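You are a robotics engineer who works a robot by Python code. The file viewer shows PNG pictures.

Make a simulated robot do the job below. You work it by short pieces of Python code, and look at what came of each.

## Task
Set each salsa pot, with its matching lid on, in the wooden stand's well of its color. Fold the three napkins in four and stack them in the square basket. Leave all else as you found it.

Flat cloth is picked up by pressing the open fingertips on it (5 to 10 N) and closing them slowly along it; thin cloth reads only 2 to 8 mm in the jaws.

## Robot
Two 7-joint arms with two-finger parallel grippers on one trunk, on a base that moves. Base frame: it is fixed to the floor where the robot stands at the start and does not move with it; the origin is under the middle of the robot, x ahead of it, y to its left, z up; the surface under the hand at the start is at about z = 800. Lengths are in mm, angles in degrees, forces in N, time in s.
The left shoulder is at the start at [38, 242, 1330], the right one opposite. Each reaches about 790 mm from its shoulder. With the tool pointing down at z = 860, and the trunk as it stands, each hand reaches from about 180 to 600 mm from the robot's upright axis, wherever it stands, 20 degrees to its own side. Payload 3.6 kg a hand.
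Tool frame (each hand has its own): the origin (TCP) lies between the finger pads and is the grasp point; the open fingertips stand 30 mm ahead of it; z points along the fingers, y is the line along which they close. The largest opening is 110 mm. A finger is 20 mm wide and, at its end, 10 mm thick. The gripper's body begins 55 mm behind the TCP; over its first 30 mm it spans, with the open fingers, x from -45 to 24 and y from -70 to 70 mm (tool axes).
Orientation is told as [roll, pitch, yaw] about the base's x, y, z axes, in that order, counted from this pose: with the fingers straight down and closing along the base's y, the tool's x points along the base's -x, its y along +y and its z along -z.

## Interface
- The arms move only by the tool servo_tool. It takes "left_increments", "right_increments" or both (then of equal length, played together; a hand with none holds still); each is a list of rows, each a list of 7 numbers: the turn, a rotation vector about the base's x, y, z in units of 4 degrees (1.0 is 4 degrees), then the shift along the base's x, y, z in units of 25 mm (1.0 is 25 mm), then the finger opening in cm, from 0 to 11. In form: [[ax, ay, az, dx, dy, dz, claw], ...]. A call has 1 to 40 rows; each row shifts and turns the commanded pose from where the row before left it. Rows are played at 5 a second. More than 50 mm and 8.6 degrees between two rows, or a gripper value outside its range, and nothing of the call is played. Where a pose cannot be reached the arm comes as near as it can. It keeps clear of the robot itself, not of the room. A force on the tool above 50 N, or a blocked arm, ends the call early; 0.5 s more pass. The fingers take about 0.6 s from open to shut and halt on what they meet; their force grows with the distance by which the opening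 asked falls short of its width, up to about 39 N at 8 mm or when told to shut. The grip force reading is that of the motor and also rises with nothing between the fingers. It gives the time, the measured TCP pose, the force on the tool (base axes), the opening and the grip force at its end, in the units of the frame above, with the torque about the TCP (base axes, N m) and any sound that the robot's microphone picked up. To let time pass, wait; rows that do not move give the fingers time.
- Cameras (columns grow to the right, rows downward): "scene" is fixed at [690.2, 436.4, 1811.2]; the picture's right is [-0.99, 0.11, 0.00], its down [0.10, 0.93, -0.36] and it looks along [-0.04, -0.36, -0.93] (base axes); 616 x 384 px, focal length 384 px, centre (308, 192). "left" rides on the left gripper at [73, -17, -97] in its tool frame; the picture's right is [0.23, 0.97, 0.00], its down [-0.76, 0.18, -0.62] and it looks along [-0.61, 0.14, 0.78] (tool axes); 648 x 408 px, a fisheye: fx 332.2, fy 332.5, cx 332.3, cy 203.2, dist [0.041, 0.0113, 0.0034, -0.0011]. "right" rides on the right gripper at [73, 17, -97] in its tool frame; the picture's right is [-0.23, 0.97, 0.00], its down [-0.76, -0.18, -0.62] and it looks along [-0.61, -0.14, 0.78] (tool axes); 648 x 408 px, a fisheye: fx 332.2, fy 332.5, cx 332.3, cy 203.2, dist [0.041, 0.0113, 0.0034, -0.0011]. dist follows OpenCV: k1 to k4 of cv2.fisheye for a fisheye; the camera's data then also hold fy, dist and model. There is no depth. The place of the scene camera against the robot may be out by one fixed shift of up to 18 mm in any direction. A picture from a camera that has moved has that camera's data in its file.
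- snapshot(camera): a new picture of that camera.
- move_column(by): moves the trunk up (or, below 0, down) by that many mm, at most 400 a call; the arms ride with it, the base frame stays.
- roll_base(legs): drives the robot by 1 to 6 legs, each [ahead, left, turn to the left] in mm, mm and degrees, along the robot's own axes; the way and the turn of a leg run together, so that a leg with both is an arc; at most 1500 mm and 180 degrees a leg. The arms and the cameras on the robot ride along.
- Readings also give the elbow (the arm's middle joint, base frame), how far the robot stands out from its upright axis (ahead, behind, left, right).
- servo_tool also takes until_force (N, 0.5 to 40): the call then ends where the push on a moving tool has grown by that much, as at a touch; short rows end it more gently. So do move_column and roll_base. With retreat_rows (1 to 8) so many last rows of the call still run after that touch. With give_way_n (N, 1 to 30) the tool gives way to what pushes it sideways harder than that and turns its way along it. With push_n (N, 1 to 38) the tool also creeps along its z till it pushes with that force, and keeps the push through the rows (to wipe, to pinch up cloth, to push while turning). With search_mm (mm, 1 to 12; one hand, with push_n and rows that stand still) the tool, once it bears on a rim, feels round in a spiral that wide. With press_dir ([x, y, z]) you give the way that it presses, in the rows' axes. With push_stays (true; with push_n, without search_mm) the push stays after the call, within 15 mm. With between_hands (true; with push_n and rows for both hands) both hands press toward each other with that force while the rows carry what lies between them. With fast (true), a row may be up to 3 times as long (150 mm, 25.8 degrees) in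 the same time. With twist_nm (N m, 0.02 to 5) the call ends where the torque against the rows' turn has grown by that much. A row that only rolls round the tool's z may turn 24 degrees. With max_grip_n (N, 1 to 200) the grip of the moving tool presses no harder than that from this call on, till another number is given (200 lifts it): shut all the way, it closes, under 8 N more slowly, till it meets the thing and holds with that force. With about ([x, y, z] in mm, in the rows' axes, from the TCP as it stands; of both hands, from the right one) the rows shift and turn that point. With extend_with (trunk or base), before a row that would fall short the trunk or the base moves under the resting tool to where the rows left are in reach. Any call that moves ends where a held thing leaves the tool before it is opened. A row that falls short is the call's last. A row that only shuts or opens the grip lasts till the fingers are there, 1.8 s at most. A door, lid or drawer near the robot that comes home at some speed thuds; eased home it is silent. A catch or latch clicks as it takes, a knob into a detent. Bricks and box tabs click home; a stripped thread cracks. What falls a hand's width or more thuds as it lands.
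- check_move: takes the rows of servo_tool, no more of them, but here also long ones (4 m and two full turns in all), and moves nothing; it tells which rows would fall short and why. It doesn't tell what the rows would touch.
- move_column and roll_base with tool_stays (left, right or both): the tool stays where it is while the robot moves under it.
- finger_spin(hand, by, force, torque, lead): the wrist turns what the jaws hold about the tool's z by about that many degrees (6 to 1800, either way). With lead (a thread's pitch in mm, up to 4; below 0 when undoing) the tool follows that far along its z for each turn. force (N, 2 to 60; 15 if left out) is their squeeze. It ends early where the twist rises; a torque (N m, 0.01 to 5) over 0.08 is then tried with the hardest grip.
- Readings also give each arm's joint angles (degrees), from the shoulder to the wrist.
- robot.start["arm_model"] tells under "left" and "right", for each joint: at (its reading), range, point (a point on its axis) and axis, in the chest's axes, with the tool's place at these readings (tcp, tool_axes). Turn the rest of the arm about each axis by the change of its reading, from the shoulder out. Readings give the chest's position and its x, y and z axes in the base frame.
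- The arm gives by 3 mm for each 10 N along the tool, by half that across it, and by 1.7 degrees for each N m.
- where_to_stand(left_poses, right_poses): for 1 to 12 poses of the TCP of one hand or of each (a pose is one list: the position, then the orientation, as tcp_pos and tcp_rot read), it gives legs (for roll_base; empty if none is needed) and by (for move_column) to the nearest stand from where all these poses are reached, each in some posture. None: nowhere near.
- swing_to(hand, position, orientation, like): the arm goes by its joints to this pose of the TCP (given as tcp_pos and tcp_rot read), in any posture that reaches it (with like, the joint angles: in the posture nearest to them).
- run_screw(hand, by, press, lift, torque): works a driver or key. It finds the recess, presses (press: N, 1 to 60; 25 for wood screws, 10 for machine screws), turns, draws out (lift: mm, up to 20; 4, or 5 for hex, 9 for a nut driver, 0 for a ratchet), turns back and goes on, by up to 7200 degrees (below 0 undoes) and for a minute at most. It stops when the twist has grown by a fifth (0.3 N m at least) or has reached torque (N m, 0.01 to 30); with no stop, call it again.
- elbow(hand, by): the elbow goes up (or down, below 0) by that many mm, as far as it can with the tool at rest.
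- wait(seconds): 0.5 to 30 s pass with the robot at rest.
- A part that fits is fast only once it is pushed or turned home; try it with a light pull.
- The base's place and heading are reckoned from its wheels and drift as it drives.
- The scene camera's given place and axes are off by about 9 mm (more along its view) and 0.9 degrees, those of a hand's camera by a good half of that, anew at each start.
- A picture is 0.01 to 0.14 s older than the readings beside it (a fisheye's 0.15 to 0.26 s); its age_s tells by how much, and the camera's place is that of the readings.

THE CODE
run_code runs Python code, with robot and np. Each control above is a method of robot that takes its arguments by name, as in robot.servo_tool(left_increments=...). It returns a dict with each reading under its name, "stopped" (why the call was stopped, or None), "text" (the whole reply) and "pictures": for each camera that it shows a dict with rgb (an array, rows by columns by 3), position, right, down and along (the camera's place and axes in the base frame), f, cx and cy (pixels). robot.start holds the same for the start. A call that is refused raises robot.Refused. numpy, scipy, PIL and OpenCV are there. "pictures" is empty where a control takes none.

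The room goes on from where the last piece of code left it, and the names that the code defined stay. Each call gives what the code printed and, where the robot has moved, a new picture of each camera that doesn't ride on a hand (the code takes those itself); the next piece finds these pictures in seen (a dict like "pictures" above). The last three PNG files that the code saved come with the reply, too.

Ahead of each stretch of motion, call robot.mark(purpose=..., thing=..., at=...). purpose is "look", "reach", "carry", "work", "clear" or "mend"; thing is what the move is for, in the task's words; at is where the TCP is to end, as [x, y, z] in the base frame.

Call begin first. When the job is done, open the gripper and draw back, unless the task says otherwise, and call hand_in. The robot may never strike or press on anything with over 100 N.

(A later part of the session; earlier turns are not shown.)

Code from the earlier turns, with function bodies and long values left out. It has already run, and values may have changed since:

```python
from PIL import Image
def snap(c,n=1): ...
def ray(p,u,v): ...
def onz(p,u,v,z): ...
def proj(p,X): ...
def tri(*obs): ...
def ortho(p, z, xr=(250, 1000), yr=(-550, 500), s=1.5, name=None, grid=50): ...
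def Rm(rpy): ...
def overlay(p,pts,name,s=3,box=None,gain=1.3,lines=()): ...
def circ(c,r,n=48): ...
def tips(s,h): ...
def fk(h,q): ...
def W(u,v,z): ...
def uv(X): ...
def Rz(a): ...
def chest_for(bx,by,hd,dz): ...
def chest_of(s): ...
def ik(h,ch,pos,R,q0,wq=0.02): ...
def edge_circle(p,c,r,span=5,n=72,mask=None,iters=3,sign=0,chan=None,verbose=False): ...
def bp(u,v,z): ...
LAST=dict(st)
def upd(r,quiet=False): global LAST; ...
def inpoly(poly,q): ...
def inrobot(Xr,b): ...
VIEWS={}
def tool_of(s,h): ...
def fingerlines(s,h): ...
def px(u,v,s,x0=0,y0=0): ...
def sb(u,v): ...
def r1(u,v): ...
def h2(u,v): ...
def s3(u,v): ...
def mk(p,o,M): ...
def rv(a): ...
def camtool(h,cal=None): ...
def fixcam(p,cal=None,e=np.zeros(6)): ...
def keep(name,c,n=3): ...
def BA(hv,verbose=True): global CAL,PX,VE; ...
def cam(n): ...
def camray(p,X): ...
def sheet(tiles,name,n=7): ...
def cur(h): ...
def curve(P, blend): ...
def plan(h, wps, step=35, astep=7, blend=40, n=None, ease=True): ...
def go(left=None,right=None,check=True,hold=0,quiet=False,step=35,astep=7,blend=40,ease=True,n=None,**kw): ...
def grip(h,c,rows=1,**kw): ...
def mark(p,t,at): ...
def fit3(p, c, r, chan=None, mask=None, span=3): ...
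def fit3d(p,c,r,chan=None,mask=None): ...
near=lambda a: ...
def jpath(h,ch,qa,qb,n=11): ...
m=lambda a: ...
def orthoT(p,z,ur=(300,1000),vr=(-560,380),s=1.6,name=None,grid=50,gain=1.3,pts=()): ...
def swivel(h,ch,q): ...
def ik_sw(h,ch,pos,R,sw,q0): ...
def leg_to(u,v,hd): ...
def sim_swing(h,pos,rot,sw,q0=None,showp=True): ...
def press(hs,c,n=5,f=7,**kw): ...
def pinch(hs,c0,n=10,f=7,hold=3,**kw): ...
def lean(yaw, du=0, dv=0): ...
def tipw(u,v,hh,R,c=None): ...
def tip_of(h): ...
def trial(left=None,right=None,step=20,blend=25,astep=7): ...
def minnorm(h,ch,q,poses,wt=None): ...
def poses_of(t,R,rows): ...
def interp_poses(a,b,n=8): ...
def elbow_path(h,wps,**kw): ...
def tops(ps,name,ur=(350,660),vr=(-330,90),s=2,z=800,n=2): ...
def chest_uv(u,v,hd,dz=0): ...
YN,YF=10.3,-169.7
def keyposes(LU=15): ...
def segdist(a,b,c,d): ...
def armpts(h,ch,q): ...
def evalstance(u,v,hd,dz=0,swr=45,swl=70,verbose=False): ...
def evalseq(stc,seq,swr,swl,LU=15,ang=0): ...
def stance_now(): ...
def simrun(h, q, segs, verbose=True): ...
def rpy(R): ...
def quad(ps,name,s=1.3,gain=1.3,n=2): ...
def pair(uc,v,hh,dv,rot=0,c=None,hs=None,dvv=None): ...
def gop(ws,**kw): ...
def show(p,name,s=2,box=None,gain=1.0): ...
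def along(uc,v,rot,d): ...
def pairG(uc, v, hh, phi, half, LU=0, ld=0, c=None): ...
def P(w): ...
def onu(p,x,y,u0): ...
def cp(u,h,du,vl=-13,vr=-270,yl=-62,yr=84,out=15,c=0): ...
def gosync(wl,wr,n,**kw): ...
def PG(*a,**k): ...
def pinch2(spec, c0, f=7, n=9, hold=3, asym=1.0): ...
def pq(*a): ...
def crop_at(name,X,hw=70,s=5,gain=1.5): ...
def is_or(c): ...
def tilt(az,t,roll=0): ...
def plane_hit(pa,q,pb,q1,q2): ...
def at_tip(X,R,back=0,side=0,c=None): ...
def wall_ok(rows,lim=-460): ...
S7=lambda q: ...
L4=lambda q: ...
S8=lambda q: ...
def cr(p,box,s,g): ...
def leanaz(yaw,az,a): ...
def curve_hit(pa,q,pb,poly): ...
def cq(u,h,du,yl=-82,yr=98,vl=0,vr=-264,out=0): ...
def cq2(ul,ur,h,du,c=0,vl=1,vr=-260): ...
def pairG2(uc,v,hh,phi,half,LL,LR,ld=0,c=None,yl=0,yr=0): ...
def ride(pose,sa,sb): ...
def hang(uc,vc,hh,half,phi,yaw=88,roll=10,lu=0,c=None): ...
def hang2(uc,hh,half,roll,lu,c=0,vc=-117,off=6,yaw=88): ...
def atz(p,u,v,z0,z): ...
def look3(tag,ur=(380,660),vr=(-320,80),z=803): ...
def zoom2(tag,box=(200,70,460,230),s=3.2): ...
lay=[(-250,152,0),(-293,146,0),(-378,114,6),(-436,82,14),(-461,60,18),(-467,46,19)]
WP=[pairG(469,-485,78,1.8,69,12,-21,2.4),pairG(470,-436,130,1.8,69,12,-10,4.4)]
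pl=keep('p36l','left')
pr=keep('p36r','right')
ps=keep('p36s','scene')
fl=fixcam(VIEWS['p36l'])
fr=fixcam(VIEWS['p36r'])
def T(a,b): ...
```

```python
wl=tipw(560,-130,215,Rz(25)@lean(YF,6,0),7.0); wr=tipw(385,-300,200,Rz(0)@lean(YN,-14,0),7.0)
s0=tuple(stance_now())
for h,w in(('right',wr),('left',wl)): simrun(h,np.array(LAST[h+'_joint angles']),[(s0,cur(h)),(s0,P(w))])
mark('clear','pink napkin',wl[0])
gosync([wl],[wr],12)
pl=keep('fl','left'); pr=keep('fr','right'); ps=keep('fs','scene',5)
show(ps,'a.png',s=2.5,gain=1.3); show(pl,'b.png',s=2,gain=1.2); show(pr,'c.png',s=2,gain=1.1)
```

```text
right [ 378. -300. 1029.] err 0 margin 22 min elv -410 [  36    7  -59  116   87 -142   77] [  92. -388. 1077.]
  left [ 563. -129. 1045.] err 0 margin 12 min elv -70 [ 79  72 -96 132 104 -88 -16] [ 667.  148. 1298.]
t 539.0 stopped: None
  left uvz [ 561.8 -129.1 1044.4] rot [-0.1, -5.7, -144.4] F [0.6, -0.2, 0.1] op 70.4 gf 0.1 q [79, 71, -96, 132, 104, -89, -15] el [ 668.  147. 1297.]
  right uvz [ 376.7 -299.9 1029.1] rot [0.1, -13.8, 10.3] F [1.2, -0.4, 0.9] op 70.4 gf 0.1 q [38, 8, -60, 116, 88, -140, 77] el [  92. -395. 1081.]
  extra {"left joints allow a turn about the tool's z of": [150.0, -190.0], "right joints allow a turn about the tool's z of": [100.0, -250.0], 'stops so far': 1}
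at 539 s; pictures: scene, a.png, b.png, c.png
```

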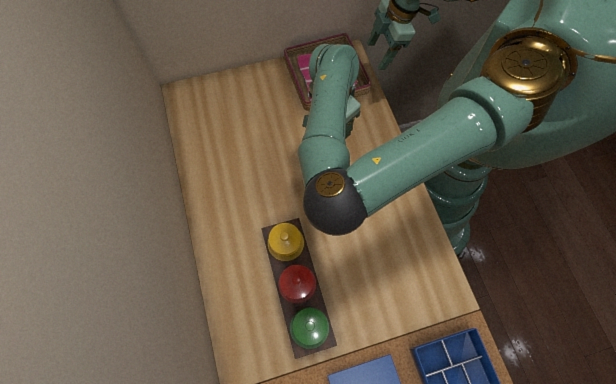

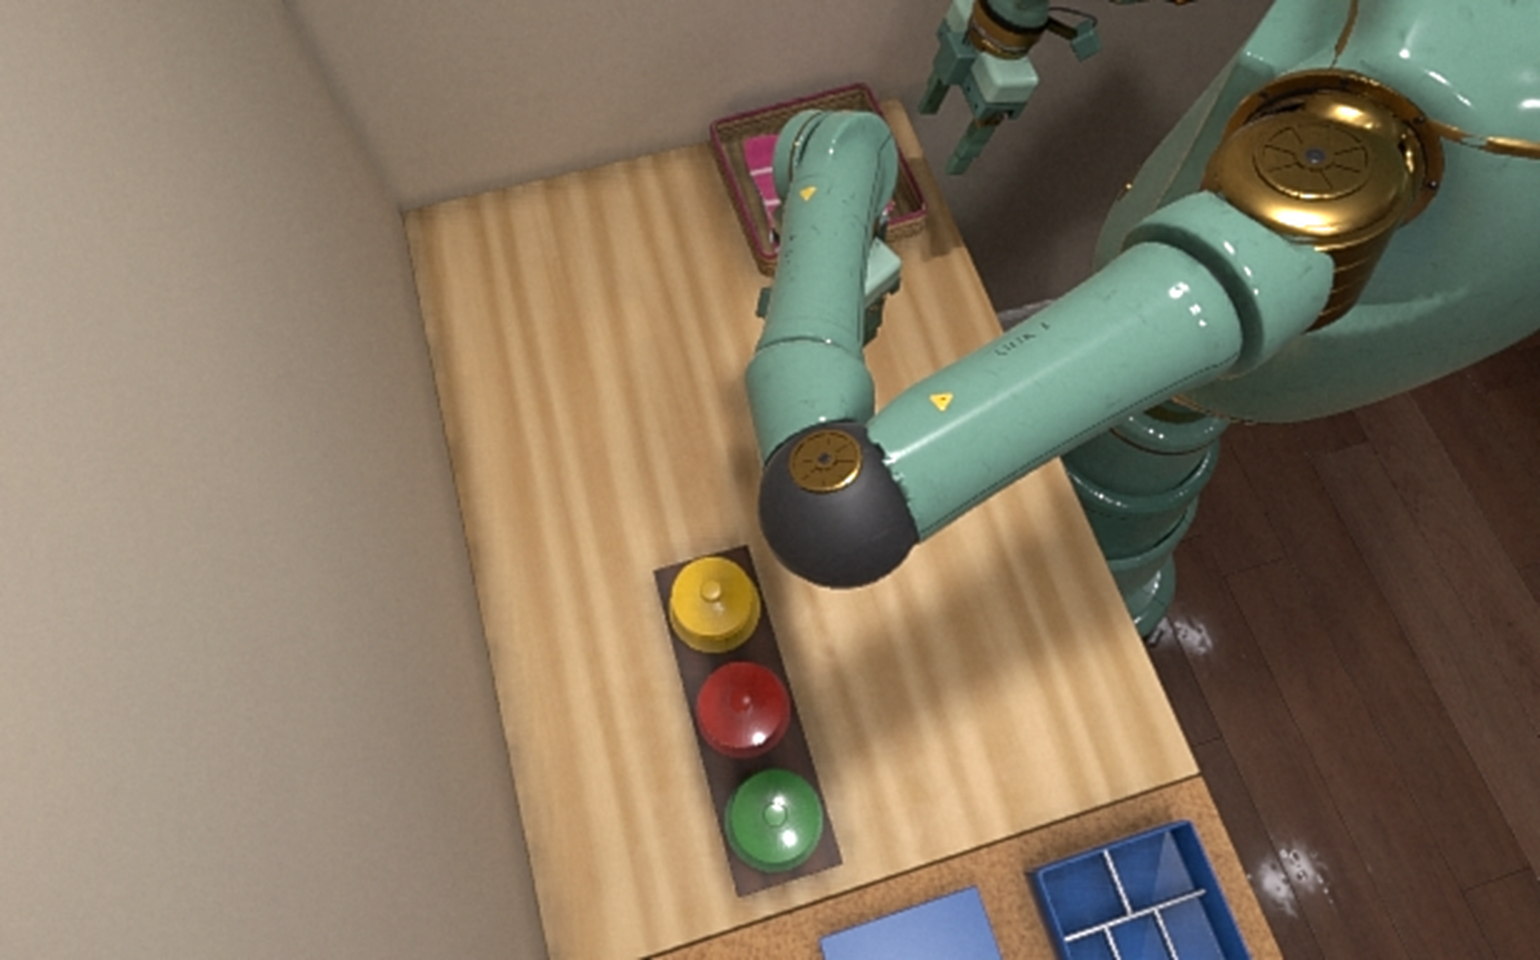

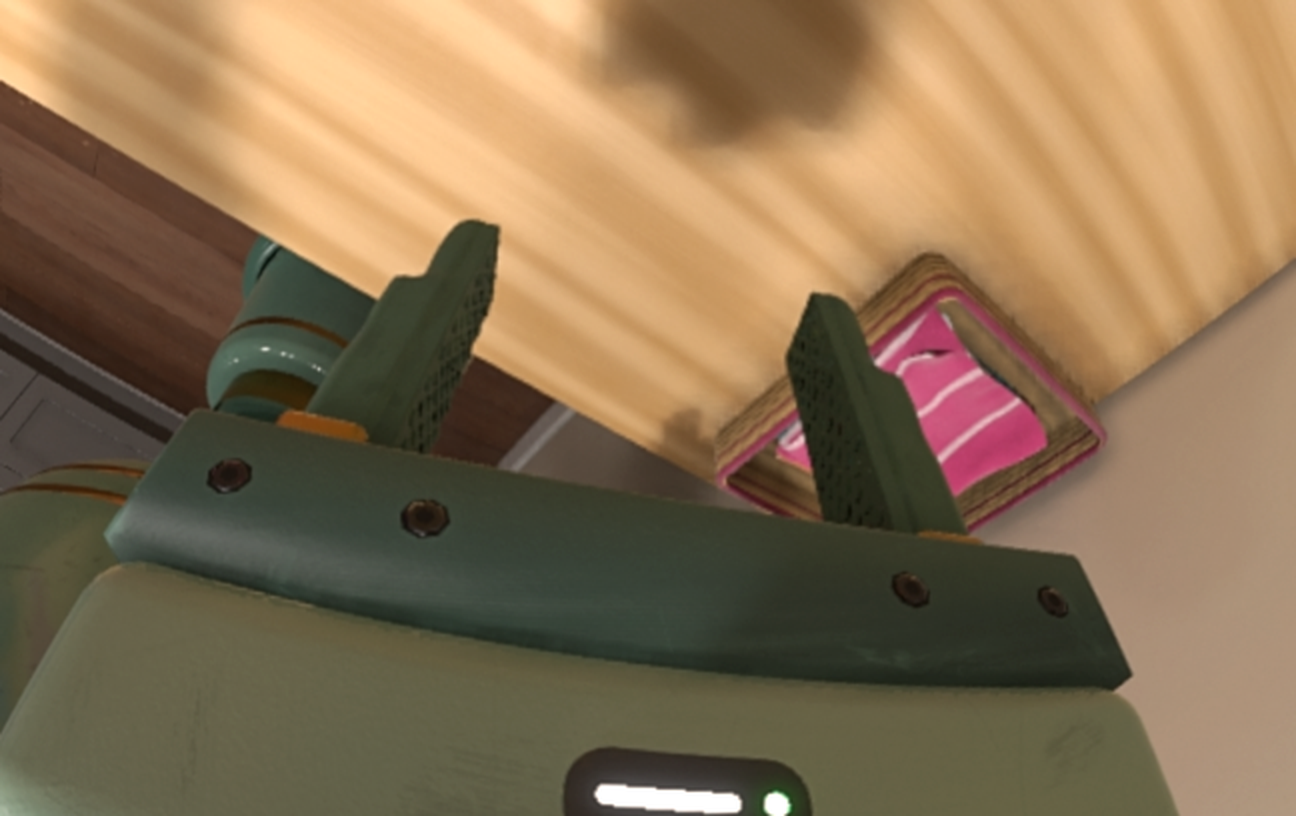

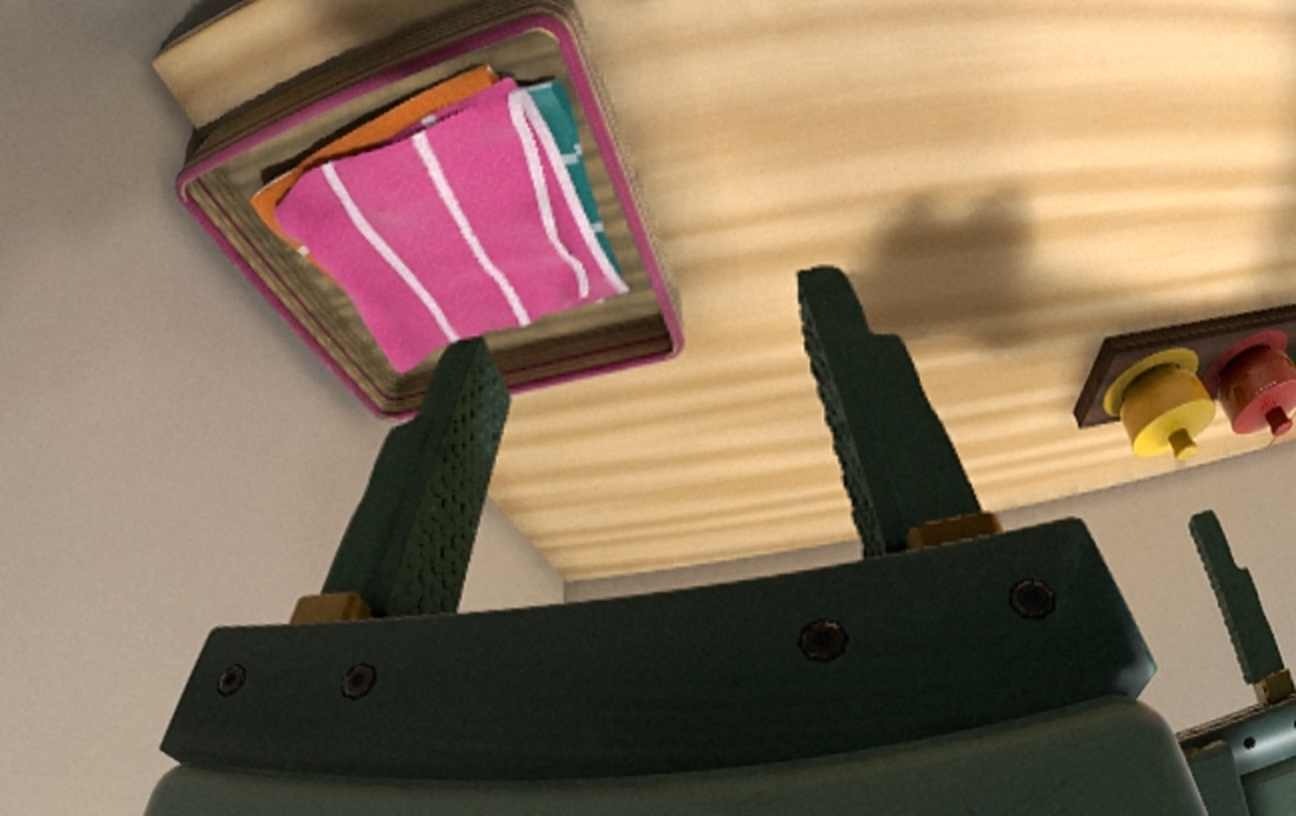

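```python
a=robot.start['pictures']['scene']['rgb']; b=VIEWS['fs']['rgb']
S=Image.new('RGB',(1600,1000))
for i,x in enumerate((a,b)):
    S.paste(Image.fromarray(np.clip(np.array(x,float)*1.3,0,255).astype(np.uint8)).crop((200,0,520,384)).resize((800,960),Image.LANCZOS),(i*800,0))
S.save('a.png')
```

```text
at 539 s; pictures: a.png
```

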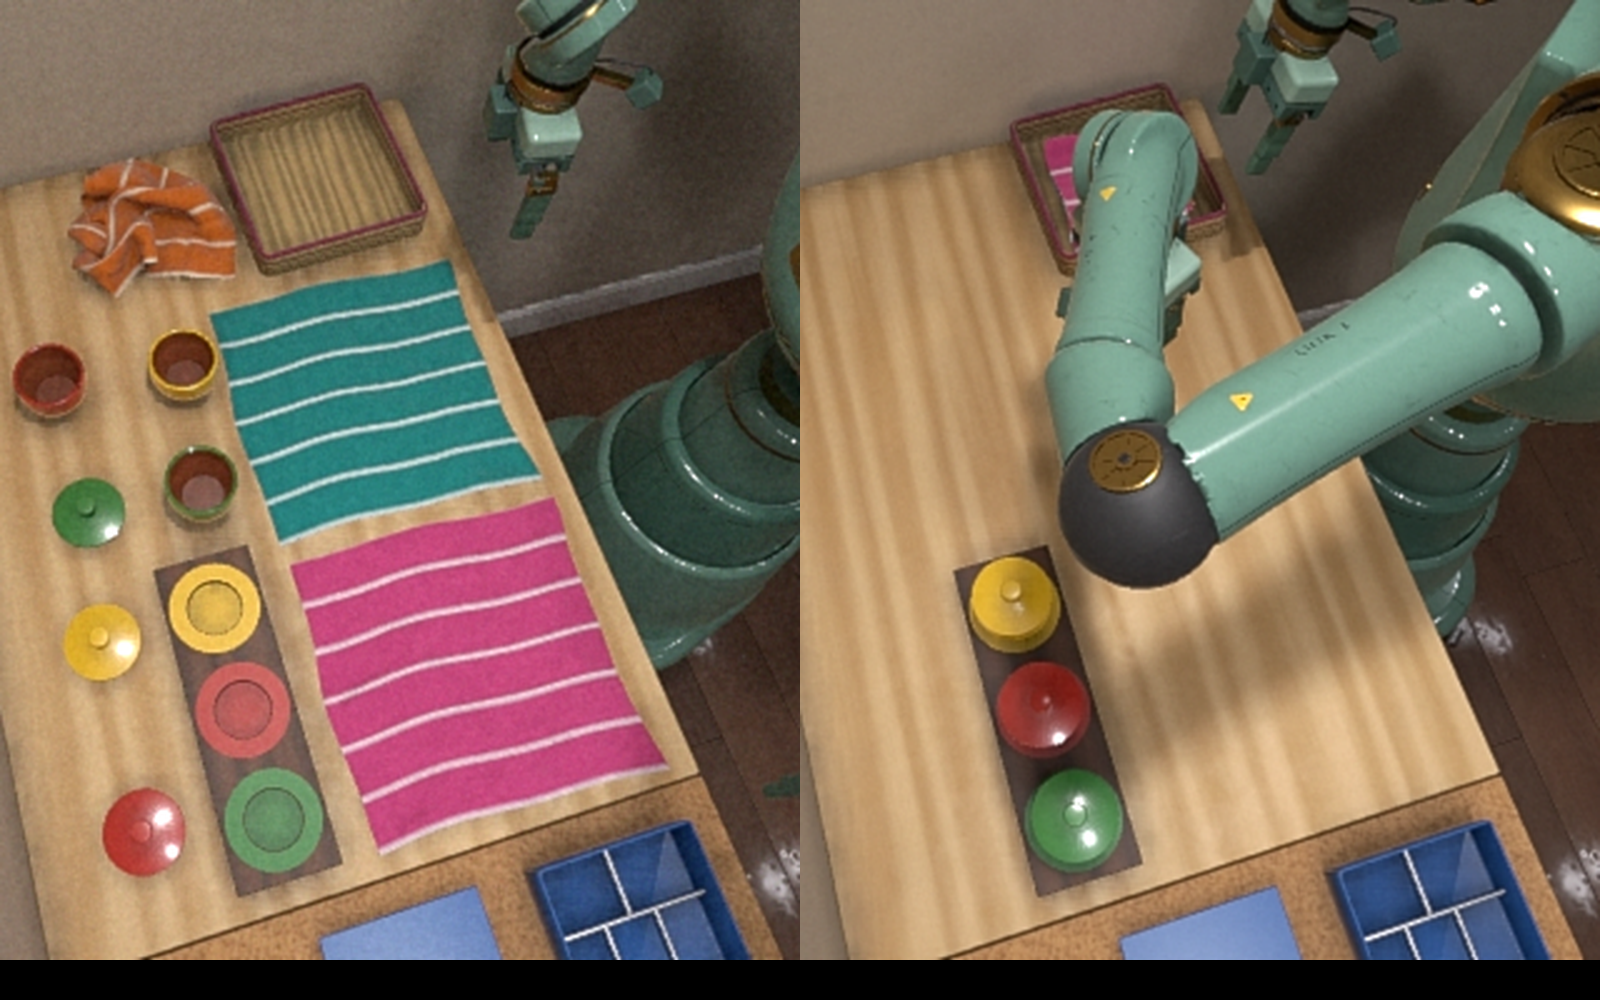

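Request:
hand_in()

```text
Handed in.
```

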